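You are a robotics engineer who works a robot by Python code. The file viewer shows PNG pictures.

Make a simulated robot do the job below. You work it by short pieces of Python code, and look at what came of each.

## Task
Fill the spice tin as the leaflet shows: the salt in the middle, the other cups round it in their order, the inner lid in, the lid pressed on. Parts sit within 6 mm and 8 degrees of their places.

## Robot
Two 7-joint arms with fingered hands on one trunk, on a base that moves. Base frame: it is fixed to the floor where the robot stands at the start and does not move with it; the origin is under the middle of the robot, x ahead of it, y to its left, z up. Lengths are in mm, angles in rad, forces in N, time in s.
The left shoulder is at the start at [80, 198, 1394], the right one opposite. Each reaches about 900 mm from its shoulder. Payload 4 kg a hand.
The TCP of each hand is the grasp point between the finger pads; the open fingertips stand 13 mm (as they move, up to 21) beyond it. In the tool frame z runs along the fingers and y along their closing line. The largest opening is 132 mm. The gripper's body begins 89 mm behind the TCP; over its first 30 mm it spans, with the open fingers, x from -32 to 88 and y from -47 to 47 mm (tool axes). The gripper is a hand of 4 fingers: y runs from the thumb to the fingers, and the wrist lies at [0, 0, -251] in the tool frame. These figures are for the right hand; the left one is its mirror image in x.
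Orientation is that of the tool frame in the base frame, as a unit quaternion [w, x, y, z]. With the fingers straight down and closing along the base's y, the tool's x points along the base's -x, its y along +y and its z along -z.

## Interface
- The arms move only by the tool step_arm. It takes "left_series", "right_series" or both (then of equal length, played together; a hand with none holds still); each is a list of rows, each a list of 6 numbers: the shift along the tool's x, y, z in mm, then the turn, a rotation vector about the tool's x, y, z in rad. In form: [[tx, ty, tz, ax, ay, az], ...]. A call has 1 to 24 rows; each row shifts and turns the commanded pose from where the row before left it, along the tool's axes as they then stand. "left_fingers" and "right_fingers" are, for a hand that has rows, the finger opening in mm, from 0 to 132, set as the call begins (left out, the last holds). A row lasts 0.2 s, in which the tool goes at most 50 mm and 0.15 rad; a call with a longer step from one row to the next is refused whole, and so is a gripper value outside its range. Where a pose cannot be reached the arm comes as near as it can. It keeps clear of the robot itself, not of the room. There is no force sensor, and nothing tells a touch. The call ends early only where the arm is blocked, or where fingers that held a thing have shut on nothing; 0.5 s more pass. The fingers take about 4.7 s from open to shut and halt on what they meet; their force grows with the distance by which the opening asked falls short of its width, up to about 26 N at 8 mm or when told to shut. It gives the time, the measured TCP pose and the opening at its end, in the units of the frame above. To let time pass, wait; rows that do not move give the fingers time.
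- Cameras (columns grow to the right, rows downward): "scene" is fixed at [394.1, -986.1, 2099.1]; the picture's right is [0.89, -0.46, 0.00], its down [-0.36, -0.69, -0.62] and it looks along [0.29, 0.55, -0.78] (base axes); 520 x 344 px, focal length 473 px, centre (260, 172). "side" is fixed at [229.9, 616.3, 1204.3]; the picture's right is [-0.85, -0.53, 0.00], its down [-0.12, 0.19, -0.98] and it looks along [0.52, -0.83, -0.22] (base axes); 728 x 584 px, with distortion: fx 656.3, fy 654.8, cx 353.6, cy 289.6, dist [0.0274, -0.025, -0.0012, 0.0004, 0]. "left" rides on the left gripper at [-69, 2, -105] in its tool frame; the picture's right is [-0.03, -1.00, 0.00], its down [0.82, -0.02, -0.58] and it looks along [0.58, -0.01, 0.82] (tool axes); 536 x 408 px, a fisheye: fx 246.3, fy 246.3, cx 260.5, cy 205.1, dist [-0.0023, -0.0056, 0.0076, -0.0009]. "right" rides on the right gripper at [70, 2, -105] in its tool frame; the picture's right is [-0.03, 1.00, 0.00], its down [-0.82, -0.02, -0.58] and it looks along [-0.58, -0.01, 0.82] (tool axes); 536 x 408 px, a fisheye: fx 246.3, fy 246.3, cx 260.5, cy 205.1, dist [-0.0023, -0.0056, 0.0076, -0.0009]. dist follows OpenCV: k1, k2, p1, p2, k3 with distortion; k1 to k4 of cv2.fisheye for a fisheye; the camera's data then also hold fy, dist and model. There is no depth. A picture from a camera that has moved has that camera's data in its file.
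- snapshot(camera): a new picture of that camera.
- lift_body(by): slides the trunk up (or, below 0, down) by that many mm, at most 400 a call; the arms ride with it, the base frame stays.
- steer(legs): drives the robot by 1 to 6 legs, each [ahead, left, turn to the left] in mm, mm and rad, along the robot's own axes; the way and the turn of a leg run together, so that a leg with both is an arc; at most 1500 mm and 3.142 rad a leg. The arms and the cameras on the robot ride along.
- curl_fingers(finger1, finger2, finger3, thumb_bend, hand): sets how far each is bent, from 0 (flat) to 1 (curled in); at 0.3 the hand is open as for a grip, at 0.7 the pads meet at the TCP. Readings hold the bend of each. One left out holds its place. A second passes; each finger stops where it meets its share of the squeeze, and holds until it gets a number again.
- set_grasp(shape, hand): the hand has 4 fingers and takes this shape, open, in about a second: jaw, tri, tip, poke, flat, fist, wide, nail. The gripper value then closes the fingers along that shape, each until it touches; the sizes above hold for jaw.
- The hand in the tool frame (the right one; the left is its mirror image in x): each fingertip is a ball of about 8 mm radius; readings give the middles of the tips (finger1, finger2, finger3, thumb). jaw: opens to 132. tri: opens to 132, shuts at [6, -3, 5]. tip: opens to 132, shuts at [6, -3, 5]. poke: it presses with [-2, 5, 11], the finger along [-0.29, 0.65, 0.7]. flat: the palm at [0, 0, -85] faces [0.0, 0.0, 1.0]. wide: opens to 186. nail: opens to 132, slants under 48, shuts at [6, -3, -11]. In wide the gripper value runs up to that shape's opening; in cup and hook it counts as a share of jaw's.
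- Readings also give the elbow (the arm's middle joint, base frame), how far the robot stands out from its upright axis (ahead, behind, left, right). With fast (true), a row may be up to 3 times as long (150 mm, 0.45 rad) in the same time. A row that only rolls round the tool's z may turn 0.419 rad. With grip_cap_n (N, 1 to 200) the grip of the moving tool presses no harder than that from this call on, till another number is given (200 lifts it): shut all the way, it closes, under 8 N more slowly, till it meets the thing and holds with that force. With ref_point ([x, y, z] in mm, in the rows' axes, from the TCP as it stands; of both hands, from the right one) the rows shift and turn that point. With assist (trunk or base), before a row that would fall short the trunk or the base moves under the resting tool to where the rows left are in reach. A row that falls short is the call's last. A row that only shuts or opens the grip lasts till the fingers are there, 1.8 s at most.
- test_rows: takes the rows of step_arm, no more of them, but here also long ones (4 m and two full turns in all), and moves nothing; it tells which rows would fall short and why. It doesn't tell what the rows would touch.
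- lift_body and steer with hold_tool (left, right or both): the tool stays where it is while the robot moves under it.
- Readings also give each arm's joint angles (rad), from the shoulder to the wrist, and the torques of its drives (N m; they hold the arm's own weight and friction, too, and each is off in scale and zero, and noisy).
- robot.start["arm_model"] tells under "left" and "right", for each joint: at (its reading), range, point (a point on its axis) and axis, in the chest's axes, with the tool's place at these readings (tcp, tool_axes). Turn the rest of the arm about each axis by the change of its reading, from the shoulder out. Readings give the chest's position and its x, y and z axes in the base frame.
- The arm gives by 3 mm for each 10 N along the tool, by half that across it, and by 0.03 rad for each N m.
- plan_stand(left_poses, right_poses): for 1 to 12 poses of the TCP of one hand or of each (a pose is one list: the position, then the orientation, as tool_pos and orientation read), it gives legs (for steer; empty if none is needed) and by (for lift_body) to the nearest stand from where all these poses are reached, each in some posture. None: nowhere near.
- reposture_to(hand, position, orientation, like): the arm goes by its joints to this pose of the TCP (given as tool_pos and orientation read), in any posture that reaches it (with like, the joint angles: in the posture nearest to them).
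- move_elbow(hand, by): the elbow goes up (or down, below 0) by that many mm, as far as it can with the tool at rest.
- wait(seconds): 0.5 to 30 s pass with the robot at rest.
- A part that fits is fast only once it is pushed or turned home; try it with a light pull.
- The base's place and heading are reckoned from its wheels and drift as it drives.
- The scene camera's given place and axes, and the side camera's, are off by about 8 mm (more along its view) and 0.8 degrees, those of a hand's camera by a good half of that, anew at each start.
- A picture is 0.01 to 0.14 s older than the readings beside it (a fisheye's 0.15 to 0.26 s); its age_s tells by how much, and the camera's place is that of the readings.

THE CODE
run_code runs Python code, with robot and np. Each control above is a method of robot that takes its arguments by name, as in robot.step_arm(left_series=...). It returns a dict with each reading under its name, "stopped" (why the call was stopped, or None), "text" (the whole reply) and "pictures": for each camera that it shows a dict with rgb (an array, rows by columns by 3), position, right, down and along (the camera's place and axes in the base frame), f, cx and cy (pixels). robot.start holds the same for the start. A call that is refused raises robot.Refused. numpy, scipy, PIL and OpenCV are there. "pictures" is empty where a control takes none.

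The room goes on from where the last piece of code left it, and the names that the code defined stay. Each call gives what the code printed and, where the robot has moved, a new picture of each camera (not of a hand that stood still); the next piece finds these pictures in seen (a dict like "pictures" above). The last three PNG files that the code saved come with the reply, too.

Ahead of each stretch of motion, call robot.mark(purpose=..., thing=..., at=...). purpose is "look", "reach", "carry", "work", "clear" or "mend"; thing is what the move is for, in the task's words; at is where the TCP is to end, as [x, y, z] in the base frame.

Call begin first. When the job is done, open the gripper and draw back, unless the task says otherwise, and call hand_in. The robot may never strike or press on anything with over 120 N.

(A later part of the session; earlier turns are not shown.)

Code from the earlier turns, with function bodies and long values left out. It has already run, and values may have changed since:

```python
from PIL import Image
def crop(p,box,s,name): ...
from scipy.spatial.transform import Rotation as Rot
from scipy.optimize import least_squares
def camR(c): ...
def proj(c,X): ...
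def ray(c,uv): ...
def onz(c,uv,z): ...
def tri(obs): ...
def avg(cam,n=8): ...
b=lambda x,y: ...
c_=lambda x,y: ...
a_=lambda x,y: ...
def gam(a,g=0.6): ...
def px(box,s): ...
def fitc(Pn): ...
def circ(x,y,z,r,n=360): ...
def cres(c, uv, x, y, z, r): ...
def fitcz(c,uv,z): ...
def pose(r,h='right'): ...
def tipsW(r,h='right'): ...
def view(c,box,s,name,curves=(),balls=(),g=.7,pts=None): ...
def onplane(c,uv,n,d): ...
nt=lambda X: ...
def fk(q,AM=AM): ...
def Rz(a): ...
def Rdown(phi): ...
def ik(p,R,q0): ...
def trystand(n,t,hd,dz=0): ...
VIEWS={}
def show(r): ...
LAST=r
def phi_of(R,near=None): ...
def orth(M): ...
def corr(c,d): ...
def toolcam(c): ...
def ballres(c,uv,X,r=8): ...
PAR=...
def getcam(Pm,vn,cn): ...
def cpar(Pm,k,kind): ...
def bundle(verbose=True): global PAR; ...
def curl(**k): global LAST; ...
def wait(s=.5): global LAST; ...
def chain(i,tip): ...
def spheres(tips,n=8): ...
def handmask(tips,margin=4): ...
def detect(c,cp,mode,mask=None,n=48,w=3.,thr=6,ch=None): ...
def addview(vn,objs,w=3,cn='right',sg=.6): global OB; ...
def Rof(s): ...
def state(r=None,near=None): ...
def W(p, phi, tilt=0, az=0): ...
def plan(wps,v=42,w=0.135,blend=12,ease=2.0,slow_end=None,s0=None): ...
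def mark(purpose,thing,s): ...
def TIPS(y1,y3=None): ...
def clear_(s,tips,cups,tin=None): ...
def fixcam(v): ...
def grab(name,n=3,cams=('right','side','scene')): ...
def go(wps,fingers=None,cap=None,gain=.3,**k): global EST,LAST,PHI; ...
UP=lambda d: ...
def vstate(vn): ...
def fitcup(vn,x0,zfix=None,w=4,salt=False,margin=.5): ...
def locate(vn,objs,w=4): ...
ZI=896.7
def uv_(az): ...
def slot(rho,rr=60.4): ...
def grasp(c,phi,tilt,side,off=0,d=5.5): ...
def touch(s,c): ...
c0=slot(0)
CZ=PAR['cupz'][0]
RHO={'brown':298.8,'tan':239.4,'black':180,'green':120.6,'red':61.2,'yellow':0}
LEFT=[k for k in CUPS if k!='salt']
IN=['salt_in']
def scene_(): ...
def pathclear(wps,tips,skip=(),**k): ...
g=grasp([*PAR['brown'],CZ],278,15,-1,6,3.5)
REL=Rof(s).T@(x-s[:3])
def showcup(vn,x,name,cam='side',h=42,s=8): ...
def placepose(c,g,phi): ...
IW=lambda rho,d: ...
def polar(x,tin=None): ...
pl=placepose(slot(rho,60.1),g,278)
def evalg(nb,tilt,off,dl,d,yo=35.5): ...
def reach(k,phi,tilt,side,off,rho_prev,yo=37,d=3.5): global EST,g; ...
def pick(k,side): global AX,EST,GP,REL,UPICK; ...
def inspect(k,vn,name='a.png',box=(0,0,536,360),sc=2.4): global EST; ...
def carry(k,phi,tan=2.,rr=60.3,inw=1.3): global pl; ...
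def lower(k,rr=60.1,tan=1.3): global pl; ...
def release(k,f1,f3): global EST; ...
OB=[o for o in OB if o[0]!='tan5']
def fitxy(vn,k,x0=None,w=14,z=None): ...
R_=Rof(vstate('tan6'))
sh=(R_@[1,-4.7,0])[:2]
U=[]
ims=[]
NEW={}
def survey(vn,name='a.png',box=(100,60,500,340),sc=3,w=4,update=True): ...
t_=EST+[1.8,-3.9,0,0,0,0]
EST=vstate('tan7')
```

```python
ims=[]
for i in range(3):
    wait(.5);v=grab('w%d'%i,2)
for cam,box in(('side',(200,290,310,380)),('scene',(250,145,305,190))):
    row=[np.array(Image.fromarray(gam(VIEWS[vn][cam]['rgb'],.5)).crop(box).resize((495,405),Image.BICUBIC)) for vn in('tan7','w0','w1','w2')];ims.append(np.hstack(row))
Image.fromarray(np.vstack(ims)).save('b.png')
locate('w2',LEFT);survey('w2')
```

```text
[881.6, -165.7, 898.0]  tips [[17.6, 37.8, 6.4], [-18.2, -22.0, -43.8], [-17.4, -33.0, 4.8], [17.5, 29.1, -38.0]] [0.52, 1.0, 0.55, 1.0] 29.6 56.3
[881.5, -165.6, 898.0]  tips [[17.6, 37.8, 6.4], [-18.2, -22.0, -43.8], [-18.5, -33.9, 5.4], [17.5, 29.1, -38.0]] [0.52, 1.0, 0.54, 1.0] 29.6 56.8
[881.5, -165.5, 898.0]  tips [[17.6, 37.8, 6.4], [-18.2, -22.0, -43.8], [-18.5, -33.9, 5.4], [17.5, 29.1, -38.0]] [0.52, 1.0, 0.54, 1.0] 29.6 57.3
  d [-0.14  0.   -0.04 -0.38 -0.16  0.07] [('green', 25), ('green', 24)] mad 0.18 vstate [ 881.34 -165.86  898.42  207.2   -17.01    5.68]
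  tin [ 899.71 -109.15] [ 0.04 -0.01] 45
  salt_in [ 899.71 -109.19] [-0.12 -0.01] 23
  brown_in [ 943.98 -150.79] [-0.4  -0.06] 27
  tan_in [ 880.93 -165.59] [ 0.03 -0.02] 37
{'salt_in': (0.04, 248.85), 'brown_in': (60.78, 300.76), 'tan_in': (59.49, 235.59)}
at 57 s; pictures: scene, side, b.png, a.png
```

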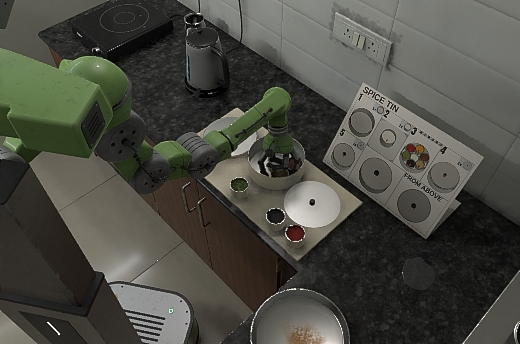

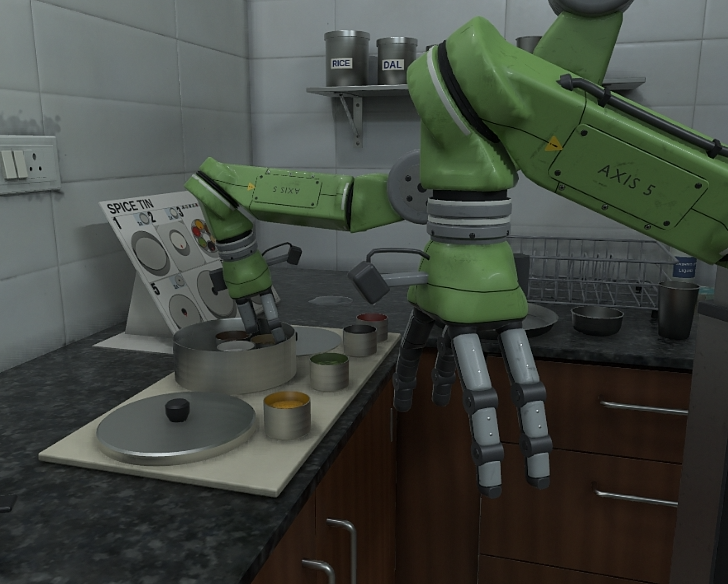

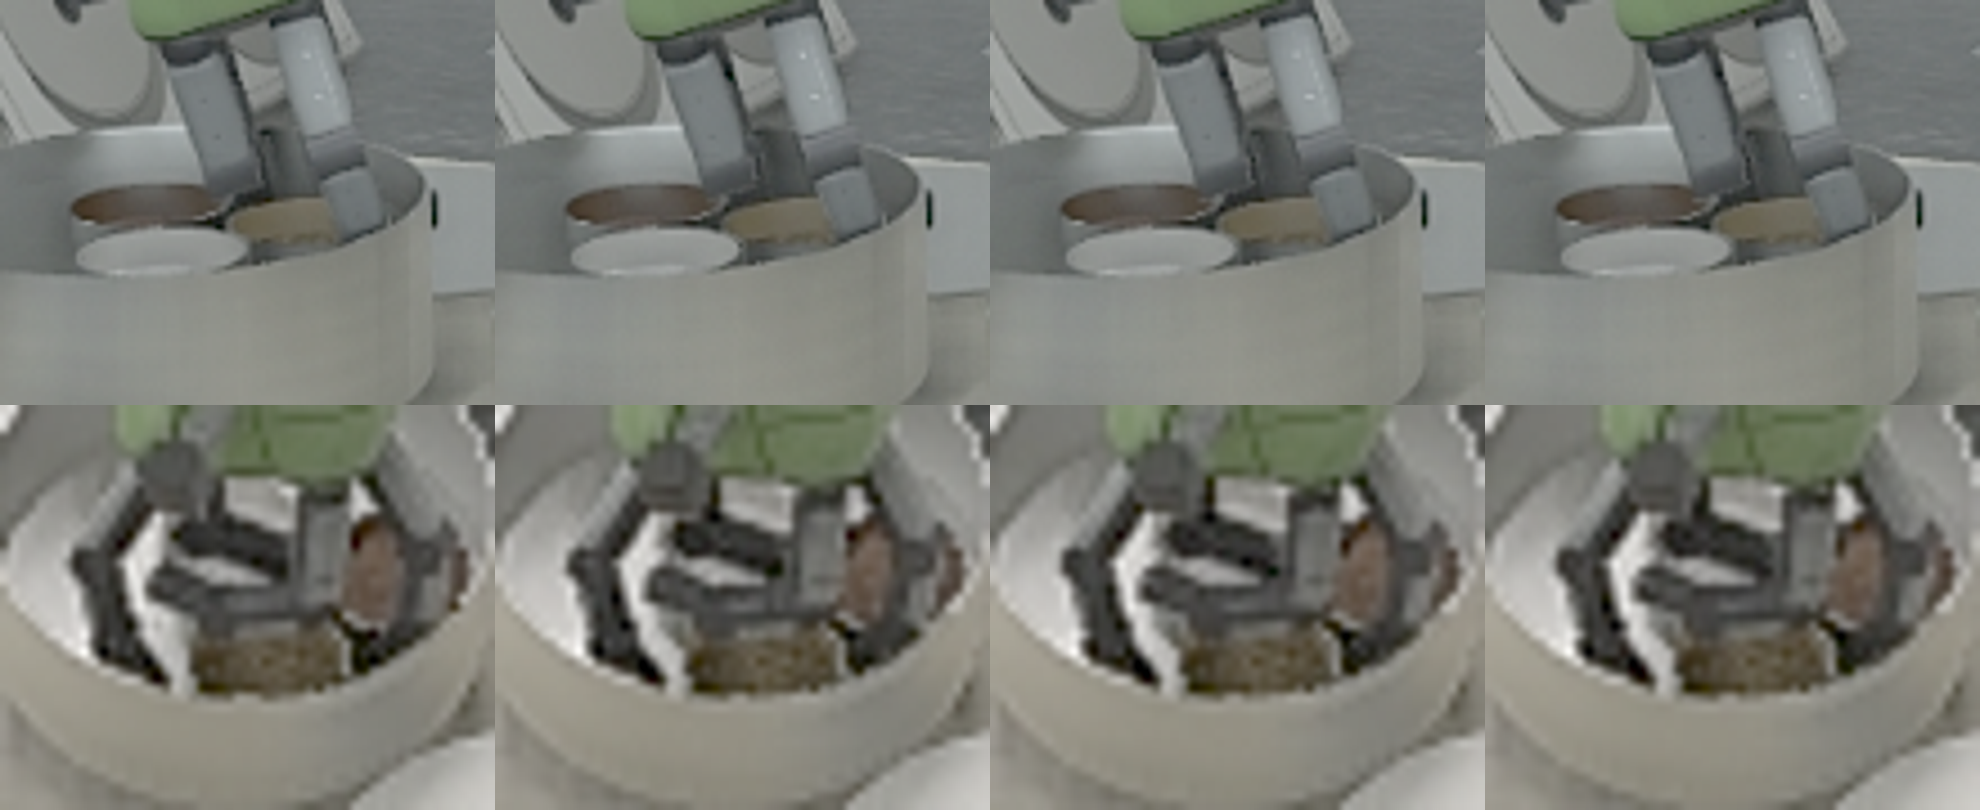

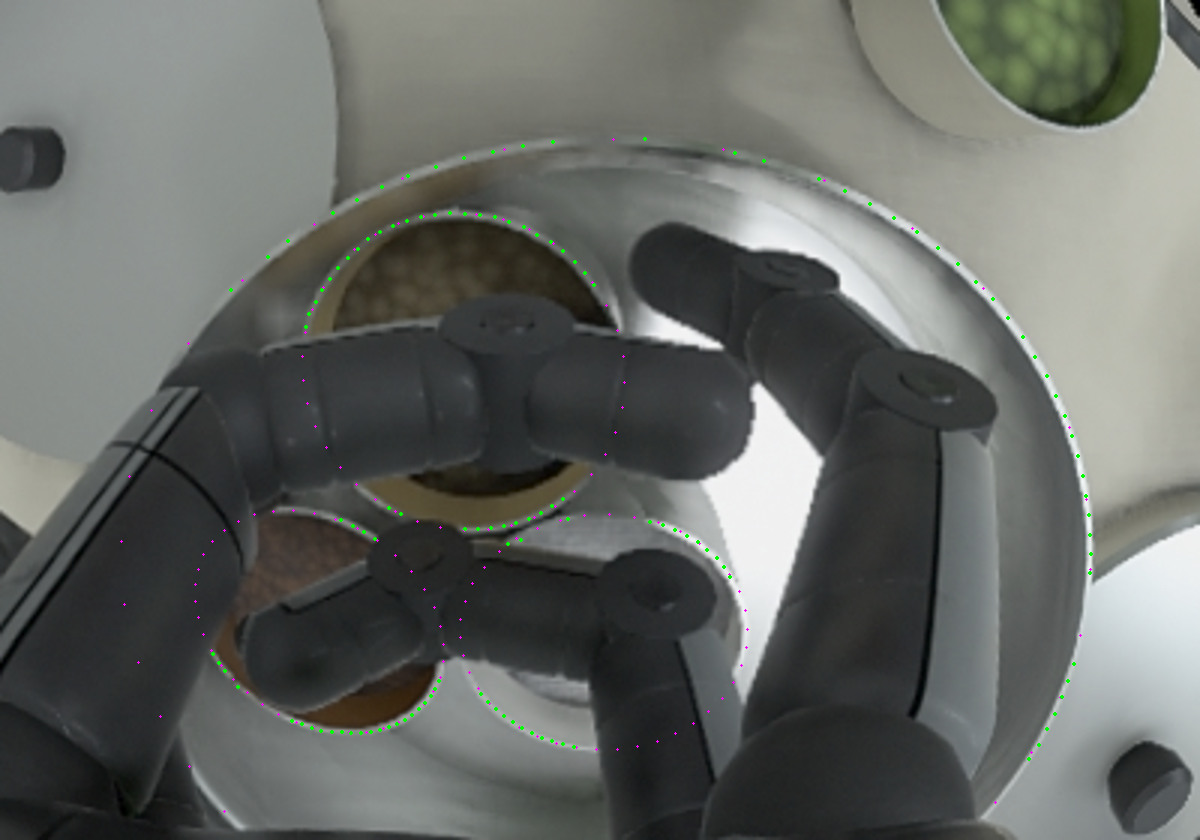

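```python
def evalg(nb,tilt,off,dl,d,yo=33.8):
    s=grasp(c0,151+dl,tilt,1,off,d);o1=clear_(s,TIPS(yo),nb);T=TIPS(27.3);T[0][2]=T[2][2]=6;o2=clear_(s,T,nb)
    return (tilt,off,dl),o1,o2
c0=slot(0,60.3)
for ang in(61,62.5):
  for t in (18,22,26):
    for dl in(-2,0,2,4): print(ang,evalg({'ccw':slot(ang,60.8)},t,5,dl,3))
EST=vstate('w2')
for t in (22,26):
    g_=grasp([*PAR['black'],CZ],190,t,-1,6,3);p_=grasp(slot(181),181-29+2,t,-1,5,3);a=g_.copy();a[2]=984
    K=[EST,EST+UP(56),g_+UP(58),g_,a,p_+UP(84),p_];rows=[np.r_[Rof(u).T@(v-u)[:3],Rot.from_matrix(Rof(u).T@Rof(v)).as_rotvec()].tolist() for u,v in zip(K[:-1],K[1:])]
    print(t,robot.test_rows(right_series=rows)['text'])
```

```text
61 ((18, 5, -2), {'ccw': 2.2, 'tin': -0.1}, {'ccw': 1.3, 'tin': 3.7})
61 ((18, 5, 0), {'ccw': 0.9, 'tin': 1.2}, {'ccw': 0.1, 'tin': 4.9})
61 ((18, 5, 2), {'ccw': -0.4, 'tin': 2.5}, {'ccw': -1.0, 'tin': 6.2})
61 ((18, 5, 4), {'ccw': -1.8, 'tin': 3.8}, {'ccw': -2.0, 'tin': 6.0})
61 ((22, 5, -2), {'ccw': 1.8, 'tin': 1.2}, {'ccw': 0.8, 'tin': 5.1})
61 ((22, 5, 0), {'ccw': 0.5, 'tin': 2.5}, {'ccw': -0.3, 'tin': 6.3})
61 ((22, 5, 2), {'ccw': -0.8, 'tin': 3.8}, {'ccw': -1.4, 'tin': 6.9})
61 ((22, 5, 4), {'ccw': -2.0, 'tin': 5.1}, {'ccw': -2.4, 'tin': 6.0})
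61 ((26, 5, -2), {'ccw': 1.4, 'tin': 2.4}, {'ccw': 0.4, 'tin': 6.4})
61 ((26, 5, 0), {'ccw': 0.1, 'tin': 3.7}, {'ccw': -0.7, 'tin': 7.7})
61 ((26, 5, 2), {'ccw': -1.2, 'tin': 5.0}, {'ccw': -1.8, 'tin': 6.9})
61 ((26, 5, 4), {'ccw': -2.4, 'tin': 5.9}, {'ccw': -2.8, 'tin': 6.0})
62.5 ((18, 5, -2), {'ccw': 3.7, 'tin': -0.1}, {'ccw': 2.8, 'tin': 3.7})
62.5 ((18, 5, 0), {'ccw': 2.4, 'tin': 1.2}, {'ccw': 1.6, 'tin': 4.9})
62.5 ((18, 5, 2), {'ccw': 1.0, 'tin': 2.5}, {'ccw': 0.5, 'tin': 6.2})
62.5 ((18, 5, 4), {'ccw': -0.3, 'tin': 3.8}, {'ccw': -0.6, 'tin': 6.0})
62.5 ((22, 5, -2), {'ccw': 3.3, 'tin': 1.2}, {'ccw': 2.3, 'tin': 5.1})
62.5 ((22, 5, 0), {'ccw': 2.0, 'tin': 2.5}, {'ccw': 1.2, 'tin': 6.3})
62.5 ((22, 5, 2), {'ccw': 0.7, 'tin': 3.8}, {'ccw': 0.1, 'tin': 6.9})
62.5 ((22, 5, 4), {'ccw': -0.6, 'tin': 5.1}, {'ccw': -1.0, 'tin': 6.0})
62.5 ((26, 5, -2), {'ccw': 2.9, 'tin': 2.4}, {'ccw': 1.9, 'tin': 6.4})
62.5 ((26, 5, 0), {'ccw': 1.6, 'tin': 3.7}, {'ccw': 0.8, 'tin': 7.7})
62.5 ((26, 5, 2), {'ccw': 0.3, 'tin': 5.0}, {'ccw': -0.3, 'tin': 6.9})
62.5 ((26, 5, 4), {'ccw': -1.0, 'tin': 5.9}, {'ccw': -1.4, 'tin': 6.0})
22 every row is in reach
right fingertips at the last pose, as now bent (base frame): [[825.0, -89.0, 891.0], [868.0, -147.0, 937.0], [849.0, -165.0, 893.0], [840.0, -91.0, 934.0]]
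26 every row is in reach
right fingertips at the last pose, as now bent (base frame): [[825.0, -89.0, 891.0], [871.0, -146.0, 935.0], [849.0, -165.0, 894.0], [842.0, -90.0, 933.0]]
at 57 s; pictures: scene, side
```

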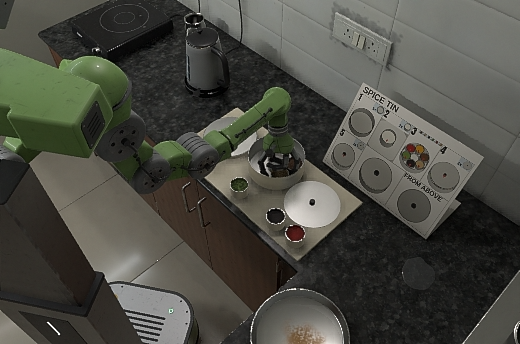

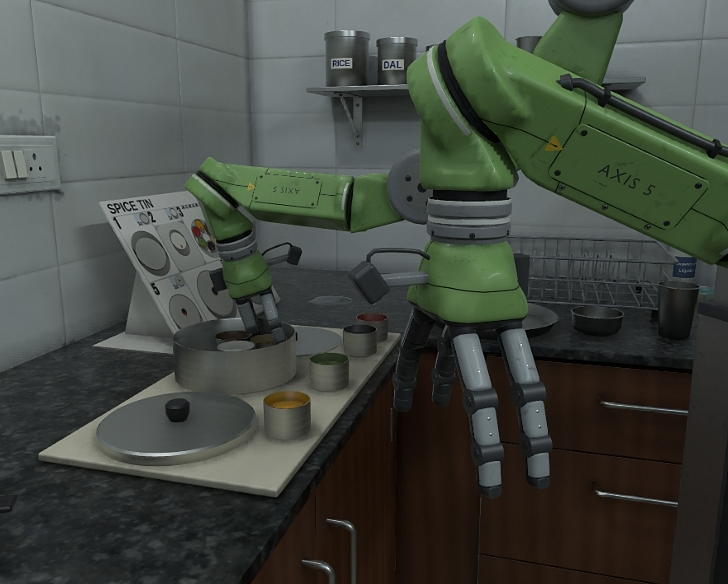

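```python
def reach(k,phi,tilt,side,off,d=3.,lift_shift=(0,0)):
    global g,EST
    g=grasp([*PAR[k],CZ],phi,tilt,side,off,d);sh=np.r_[lift_shift,0,0,0,0]
    a0=EST+UP(14)+sh;a=EST+UP(56)+sh;b_=g.copy();b_[2]=954
    wps=[a0,a,b_,g+UP(18)];print(pathclear(wps,LAST['right_fingertips'],blend=8))
    mark('reach',k+' spice cup',g)
    go(wps,blend=8,slow_end=8,ease=4)
    curl(finger1=.51,finger3=.51)
    vn=k+'0';grab(vn);p=locate(vn,[c for c in LEFT]);EST=vstate(vn)
    x,u=fitcup(vn,[*PAR[k],CZ],zfix=CZ);g=grasp(x,phi,tilt,side,off,d)
    go([g],v=9,slow_end=3)
    wait(.5)
    vn=k+'1';grab(vn);p=locate(vn,[c for c in LEFT])
    x,u=fitcup(vn,[*PAR[k],CZ],zfix=CZ);EST=vstate(vn)
    az=phi+29+(0 if side>0 else 180);pc=EST[:3]+Rof(EST)@[0,0,5]
    print('off %.2f along %.2f depth %.2f'%((x-pc)@uv_(az),(x-pc)@uv_(phi-61),(x-pc)[2]),'touch',touch(EST,x))
    view(corr(VIEWS[vn]['scene'],PAR['scene']),(235,125,320,195),10,'a.png',curves=[circ(*cpar(PAR,n,'mid'),n=40) for n in IN+['tin']])
    view(corr(VIEWS[vn]['side'],PAR['side']),(160,305,310,405),7,'b.png',curves=[circ(*cpar(PAR,n,'mid'),n=40) for n in IN+['tin']])
reach('black',186,26,-1,6)
```

```text
{'black': 9.7, 'red': 17.0, 'salt_in': 24.1, 'brown_in': 1.8, 'tan_in': 1.5, 'tin': 4.5}
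11 rows; stopped None state [ 790.  -301.9  913.   186.1  -20.1   16.2] err [-0.03  1.16 -0.44  0.11  0.09 -0.17] q [0.845, -0.148, 0.965, 0.85, 1.754, 2.552, 0.113] chest [226.6, -171.7, 1402.2]
 tips [[17.6, 37.8, 6.4], [-18.2, -22.0, -43.8], [-18.5, -33.9, 5.4], [17.5, 29.1, -38.0]] [0.52, 1.0, 0.54, 1.0]
None [790.0, -301.8, 913.2]  tips [[18.3, 38.8, 6.6], [-18.2, -22.0, -43.8], [-18.5, -38.1, 6.1], [17.5, 29.1, -38.0]] [0.51, 1.0, 0.51, 1.0] 29.9 60.7
  d [-0.43 -0.51 -0.06 -1.18  1.05 -1.65] [('green', 27), ('green', 24), ('black', 5), ('black', 9), ('red', 15), ('red', 12)] mad 0.11 vstate [ 789.61 -303.46  913.31  186.05  -20.17   16.27]
  cup [ 792.44 -300.01  893.95] 27 43 mad 0.27
5 rows; stopped None state [ 790.2 -302.8  896.   186.1  -20.3   16.3] err [ 0.15  0.17  0.56  0.14 -0.06 -0.07] q [0.843, -0.113, 0.88, 0.871, 1.808, 2.489, 0.176] chest [226.6, -171.8, 1402.2]
 tips [[18.3, 38.8, 6.6], [-18.2, -22.0, -43.8], [-18.5, -38.1, 6.1], [17.5, 29.1, -38.0]] [0.51, 1.0, 0.51, 1.0]
[790.3, -302.8, 896.2]  tips [[18.3, 38.8, 6.6], [-18.2, -22.0, -43.8], [-18.5, -38.1, 6.1], [17.5, 29.1, -38.0]] [0.51, 1.0, 0.51, 1.0] 29.9 62.4
  d [ 0.25 -0.03 -0.17 -0.47 -0.21 -1.48] [('green', 23), ('green', 21), ('black', 8), ('black', 8), ('red', 17), ('red', 14)] mad 0.11 vstate [ 790.45 -302.66  895.55  186.05  -20.15   16.26]
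  cup [ 792.44 -300.07  893.95] 26 35 mad 0.21
off 5.44 along 0.09 depth 2.90 touch [32.42537533430708, 32.245507970860764]
at 62 s; pictures: scene, right, side, a.png, b.png
```

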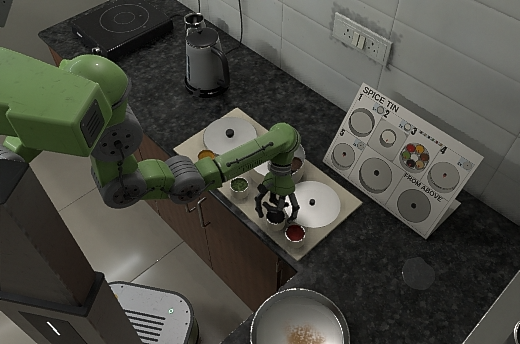

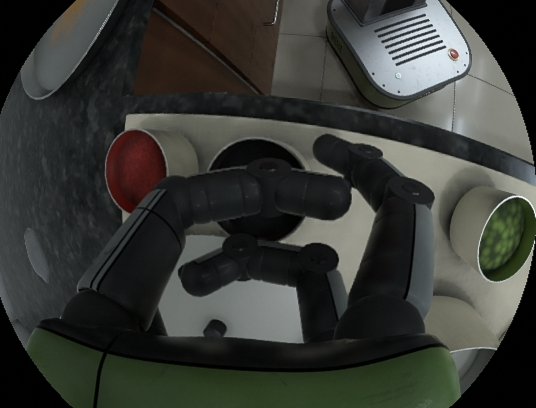

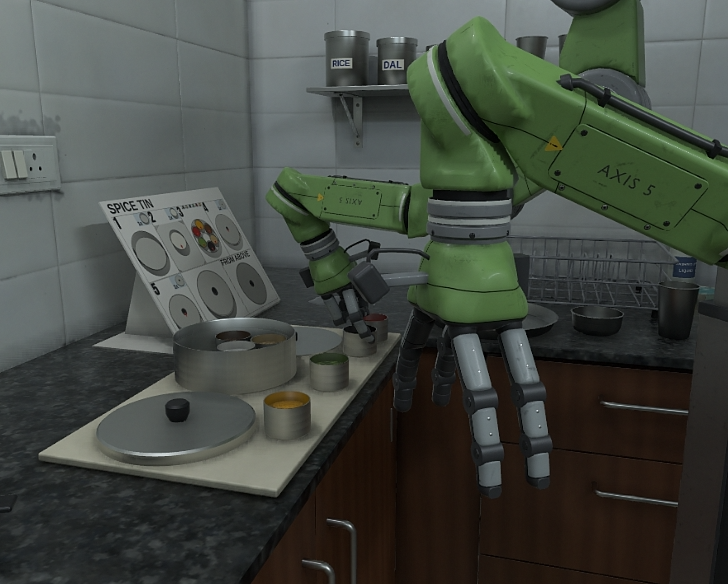

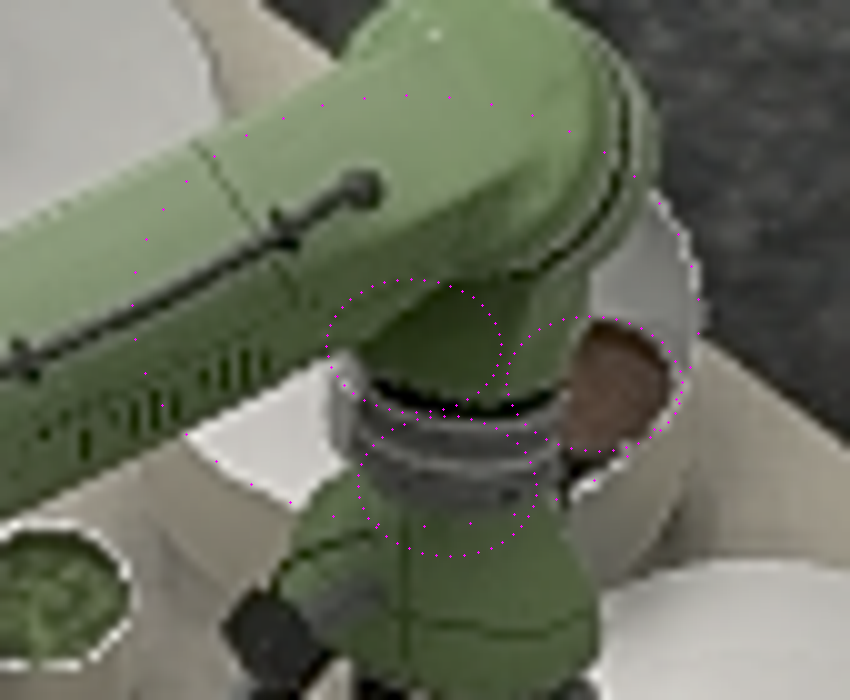

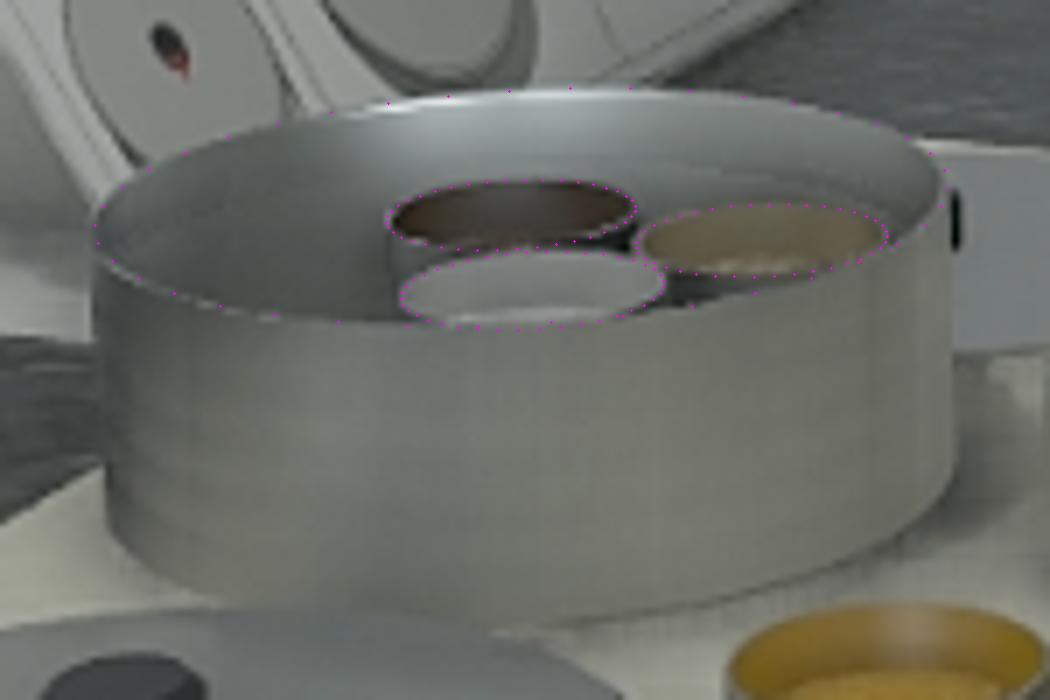

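```python
def pick(k,side,b=.575):
    global EST,REL,UPICK,GP,AX
    curl(finger1=b,finger3=b)
    vn=k+'2';grab(vn);locate(vn,[c for c in LEFT if c!=k] or ['tin'])
    x,UPICK=fitcup(vn,[*PAR[k],CZ],zfix=CZ);EST=vstate(vn);REL=Rof(EST).T@(x-EST[:3]);GP=EST.copy()
    phi=EST[3];az=phi+29+(0 if side>0 else 180);T=np.array(LAST['right_fingertips']);pc=EST[:3]+Rof(EST)@((T[0]+T[2])/2)
    print('REL',REL,'off %.2f along %.2f depth %.2f'%((x-pc)@uv_(az),(x-pc)@uv_(phi-61),(x-pc)[2]))
    assert 23<T[0,1]<33 and 23<-T[2,1]<33 and (x-pc)[2]>2
    LEFT.remove(k)
pick('black',-1)
mark('carry','black spice cup',slot(180))
go([EST+UP(12)],v=9)
wait(.5)
x,xp=inspect('black','black2b','a.png',(170,90,350,260),5);showcup('black2b',xp,'b.png')
showcup('black2b',xp,'c.png','scene',h=24,s=14)
```

```text
None [790.3, -302.8, 896.2]  tips [[17.6, 29.8, 6.0], [-18.2, -22.0, -43.8], [-18.3, -28.7, 5.4], [17.5, 29.1, -38.0]] [0.57, 1.0, 0.57, 1.0] 28.7 63.6
  d [ 0.21 -0.08 -0.17 -0.6   0.04 -1.6 ] [('green', 23), ('green', 21), ('red', 17), ('red', 14)] mad 0.10 vstate [ 790.42 -302.81  895.55  186.03  -20.16   16.26]
  cup [ 792.38 -299.94  893.95] 27 33 mad 0.17
REL [-3.202  2.096 -0.069] off 5.44 along -0.03 depth 3.77
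3 rows; stopped None state [ 789.8 -299.8  907.6  186.1  -20.1   16.2] err [-0.62  3.01  0.05  0.08  0.04 -0.06] q [0.841, -0.138, 0.934, 0.864, 1.773, 2.531, 0.136] chest [226.5, -171.7, 1402.2]
 tips [[18.0, 28.8, 4.9], [-18.2, -22.0, -43.8], [-18.1, -29.6, 5.6], [17.5, 29.1, -38.0]] [0.57, 1.0, 0.57, 1.0]
[789.9, -299.9, 907.3]  tips [[17.6, 29.7, 4.5], [-18.2, -22.0, -43.8], [-18.1, -29.6, 5.6], [17.5, 29.1, -38.0]] [0.57, 1.0, 0.57, 1.0] 28.6 65.0
  d [-0.5  -0.28  0.95 -0.84  1.35 -0.8 ] [('green', 28), ('green', 24), ('red', 16), ('red', 13)] mad 0.10 vstate [ 789.77 -301.88  906.93  186.03  -20.15   16.23]
  cup [ 792.32 -298.31  905.32] 6 11 mad 0.84
slip [ 0.586  0.7   -0.001] polar (217.52, 224.41) torques [-0.25, 11.13, 11.26, 5.68, -0.34, -0.12, 0.09]
{'salt_in': 217.48, 'brown_in': 211.58, 'tan_in': 159.57}
at 65 s; pictures: scene, right, side, a.png, b.png, c.png
```

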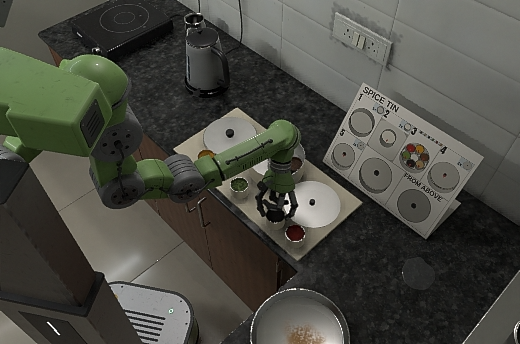

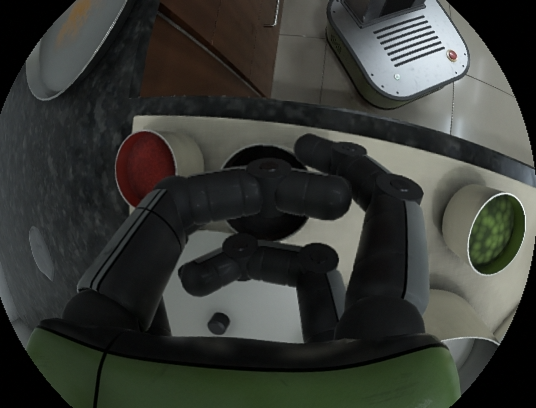

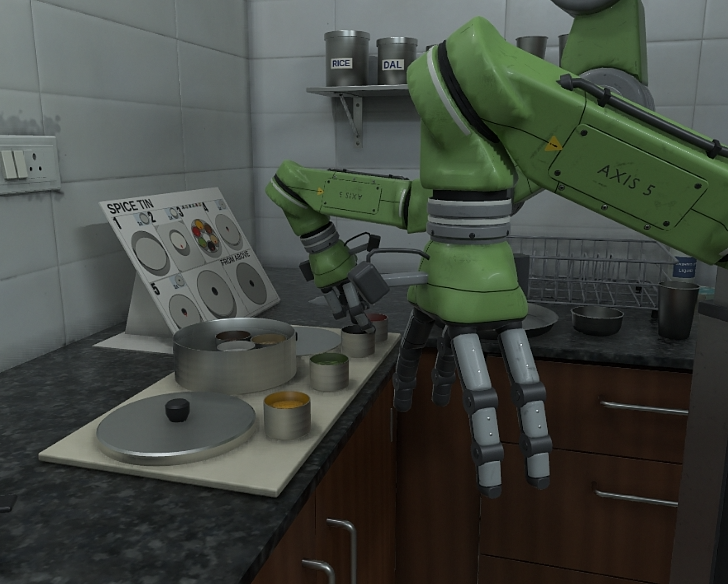

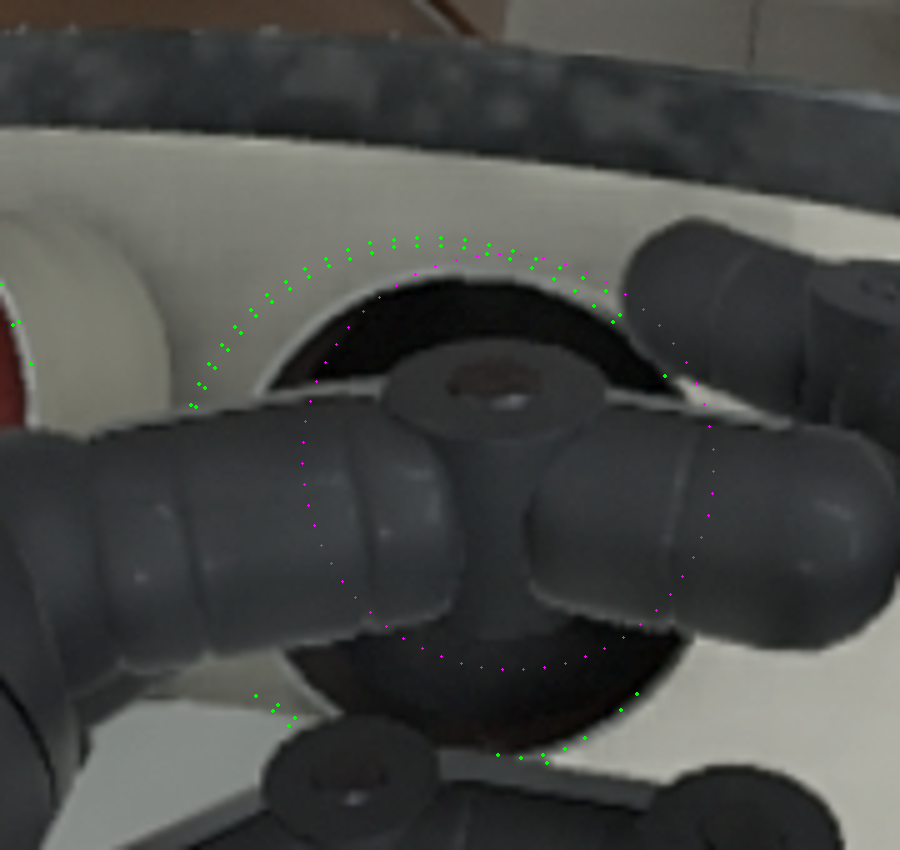

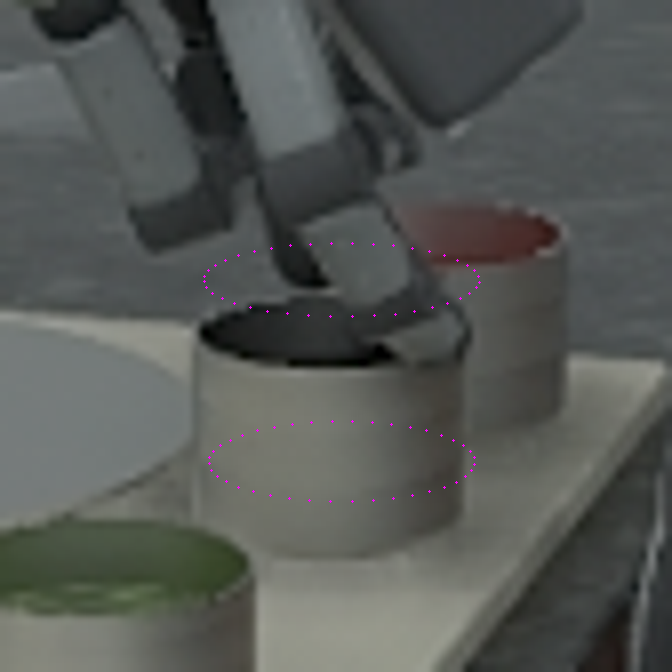

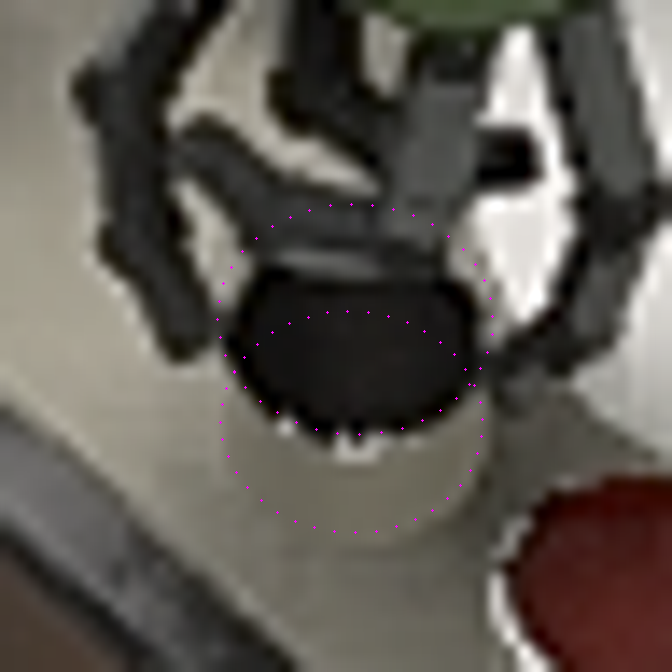

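```python
x,u=fitcup('black2b',[PAR['black'][0]+3,PAR['black'][1]+3,CZ],zfix=CZ,w=5)
PAR['black']=x[:2].copy();LEFT.append('black')
g=grasp(x,186,26,-1,6,3.3)
mark('mend','black spice cup',g)
curl(finger1=.51,finger3=.51)
grab('black1b');locate('black1b',['green','red']);EST=vstate('black1b');x,u=fitcup('black1b',x,zfix=CZ);PAR['black']=x[:2].copy()
g=grasp(x,186,26,-1,6,3.3)
go([g],v=7,slow_end=3)
pick('black',-1,.61)
mark('carry','black spice cup',slot(180))
go([EST+UP(12)],v=9)
wait(.5)
x,xp=inspect('black','black2b','a.png',(170,90,350,260),5);showcup('black2b',xp,'b.png')
```

```text
cup [ 793.65 -296.52  893.95] 23 35 mad 0.21
None [789.9, -299.9, 907.3]  tips [[17.8, 39.0, 5.3], [-18.2, -22.0, -43.8], [-18.3, -39.0, 6.4], [17.5, 29.1, -38.0]] [0.51, 1.0, 0.51, 1.0] 29.6 65.9
  d [-0.51 -0.27  0.96 -0.93  1.39 -0.87] [('green', 29), ('green', 24), ('red', 16), ('red', 13)] mad 0.10 vstate [ 789.79 -301.89  906.92  186.02  -20.15   16.23]
  cup [ 793.44 -296.26  893.95] 25 40 mad 0.42
4 rows; stopped None state [ 791.6 -298.3  896.1  186.3  -20.2   16.4] err [0.55 0.92 0.96 0.25 0.02 0.05] q [0.834, -0.105, 0.873, 0.866, 1.805, 2.494, 0.18] chest [226.7, -171.7, 1402.2]
 tips [[17.8, 39.0, 5.3], [-18.2, -22.0, -43.8], [-18.3, -39.0, 6.4], [17.5, 29.1, -38.0]] [0.51, 1.0, 0.51, 1.0]
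None [791.5, -298.6, 896.5]  tips [[17.0, 26.4, 7.5], [-18.2, -22.0, -43.8], [-17.9, -26.2, 5.5], [17.5, 29.1, -38.0]] [0.58, 1.0, 0.59, 1.0] 29.9 68.3
  d [-0.09  0.16  0.93 -0.06  0.03 -0.93] [('green', 23), ('green', 21), ('red', 17), ('red', 15)] mad 0.11 vstate [ 791.61 -299.43  895.74  185.97  -20.3    16.33]
  cup [ 793.42 -295.62  893.95] 23 25 mad 0.12
REL [-3.429  3.039 -0.189] off 6.56 along 1.14 depth 4.24
3 rows; stopped None state [ 792.6 -299.1  906.9  186.1  -20.4   16.3] err [ 0.99  0.33 -0.84  0.17 -0.08 -0.06] q [0.836, -0.124, 0.923, 0.857, 1.772, 2.532, 0.141] chest [226.5, -171.7, 1402.2]
 tips [[17.0, 26.4, 7.5], [-18.2, -22.0, -43.8], [-18.4, -25.9, 6.1], [17.5, 29.1, -38.0]] [0.58, 1.0, 0.59, 1.0]
[792.7, -299.2, 906.7]  tips [[17.0, 26.4, 7.5], [-18.2, -22.0, -43.8], [-18.4, -25.9, 6.1], [17.5, 29.1, -38.0]] [0.58, 1.0, 0.59, 1.0] 29.9 69.6
  d [ 0.22 -0.53  0.69 -0.94 -0.39 -1.81] [('green', 28), ('green', 24), ('red', 16), ('red', 14)] mad 0.11 vstate [ 791.69 -299.85  906.27  186.01  -20.29   16.4 ]
  cup [ 793.66 -295.92  904.47] 20 27 mad 0.14
slip [0.164 0.117 0.002] polar (214.78, 224.41) torques [-0.27, 11.33, 11.6, 5.92, -0.38, -0.17, 0.11]
{'salt_in': 214.74, 'brown_in': 208.95, 'tan_in': 156.85}
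at 70 s; pictures: scene, side, a.png, b.png
```

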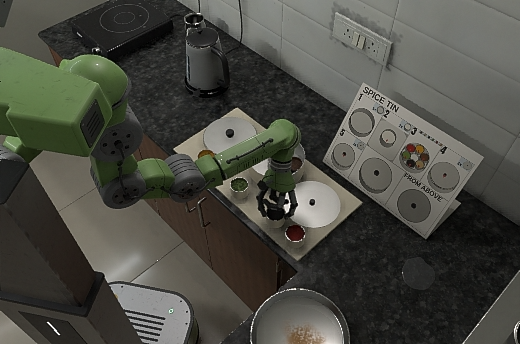

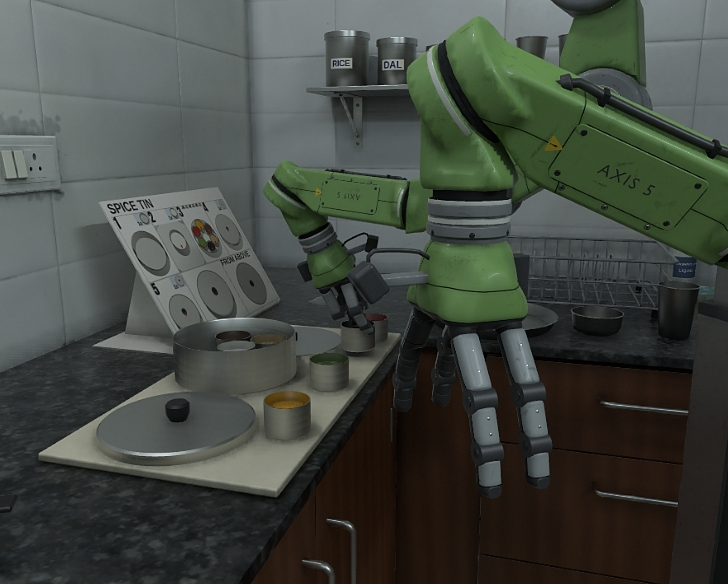

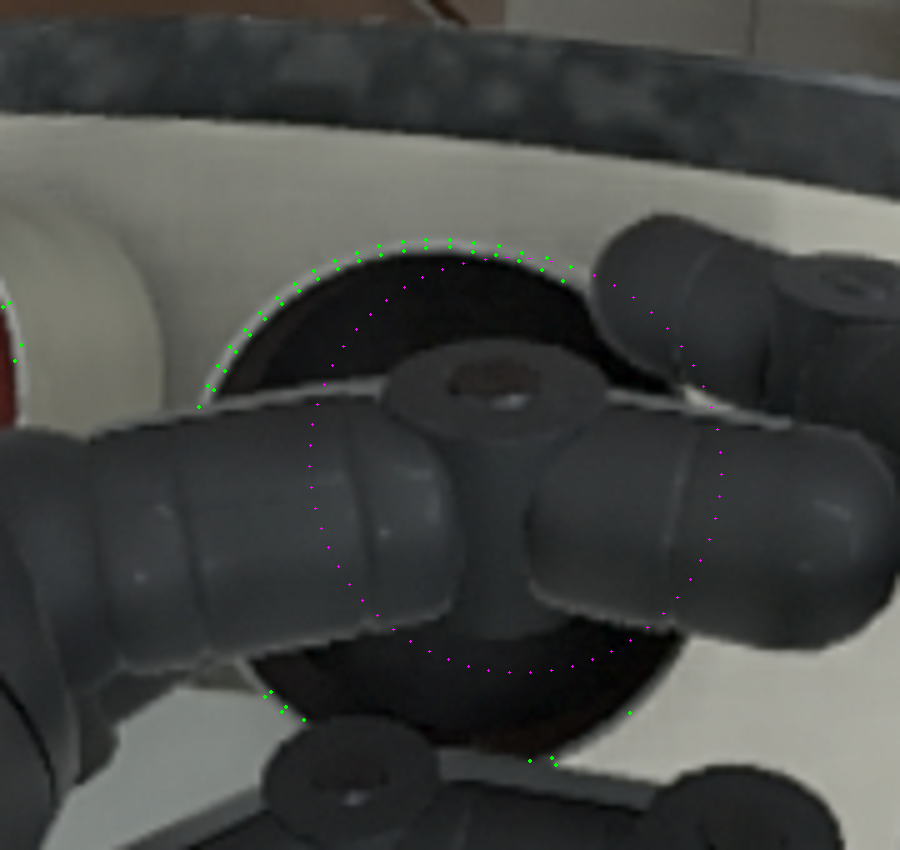

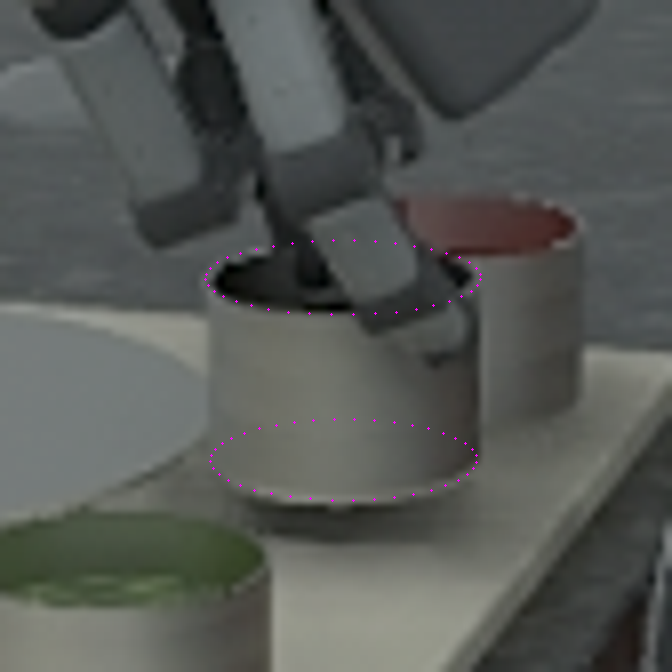

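```python
def table(rho,nb,base,dls,rr=60.2):
    T=np.array(LAST['right_fingertips'])
    for dl in dls:
        p_=placepose(slot(rho,rr),GP,rho+base+dl);y=touch(p_,slot(rho,rr))
        print(dl,clear_(p_,T,nb),'open',clear_(p_,TIPS(y[0]+1,y[1]+1),nb),np.round(y,1))
table(182,{'tan':slot(242,60.2)},-29,range(-3,6))
RHO['black']=174.5
carry('black',174.5-29+1)
```

```text
-3 {'tan': 0.7, 'tin': 5.2} open {'tan': 1.8, 'tin': 1.3} [33.4 31.1]
-2 {'tan': 0.1, 'tin': 5.8} open {'tan': 1.1, 'tin': 1.9} [33.4 31.1]
-1 {'tan': -0.5, 'tin': 6.4} open {'tan': 0.5, 'tin': 2.5} [33.4 31.1]
0 {'tan': -1.1, 'tin': 6.5} open {'tan': -0.2, 'tin': 3.2} [33.4 31.1]
1 {'tan': -1.6, 'tin': 6.1} open {'tan': -0.8, 'tin': 3.8} [33.4 31.1]
2 {'tan': -2.1, 'tin': 5.7} open {'tan': -1.5, 'tin': 4.5} [33.4 31.1]
3 {'tan': -2.7, 'tin': 5.3} open {'tan': -2.1, 'tin': 5.1} [33.4 31.1]
4 {'tan': -3.1, 'tin': 4.9} open {'tan': -2.7, 'tin': 5.4} [33.4 31.1]
5 {'tan': -3.6, 'tin': 4.5} open {'tan': -3.3, 'tin': 4.9} [33.4 31.1]
at place {'salt_in': 16.4, 'brown_in': 48.5, 'tan_in': -0.4, 'tin': 6.0} open {'salt_in': 16.4, 'brown_in': 48.5, 'tan_in': 0.9, 'tin': 2.3}
13 rows; stopped None state [ 837.8 -119.1  949.1  146.6   -5.4   26.1] err [-0.7   0.44  0.6   0.12 -0.08  0.57] q [0.627, 0.367, 0.86, 0.332, 2.012, 2.712, 0.984] chest [226.6, -171.5, 1394.9]
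 tips [[17.0, 26.4, 7.5], [-18.2, -22.0, -43.8], [-18.4, -25.9, 6.1], [17.5, 29.1, -38.0]] [0.58, 1.0, 0.59, 1.0]
[838.0, -119.2, 949.5]  tips [[17.0, 26.4, 7.5], [-18.2, -22.0, -43.8], [-18.4, -25.9, 6.1], [17.5, 29.1, -38.0]] [0.58, 1.0, 0.59, 1.0] 29.9 73.0
  d [ 0.16  0.85  0.89 -0.61  0.16 -0.64] [('tin', 14), ('brown_in', 12), ('brown_in', 9), ('yellow', 7), ('yellow', 6), ('green', 12), ('green', 24), ('red', 14), ('red', 18)] mad 0.20 vstate [ 837.84 -119.22  949.07  146.48   -5.13   25.94]
  cup [ 841.79 -117.52  947.25] 20 26 mad 0.16
slip [ 0.144 -0.093 -0.001] polar (58.52, 172.22) torques [-0.26, 17.09, 12.02, 5.67, 0.11, 0.24, 0.1]
{'salt_in': 58.51, 'brown_in': 107.47, 'tan_in': 61.99}
at 73 s; pictures: scene, right, side, a.png, b.png
```

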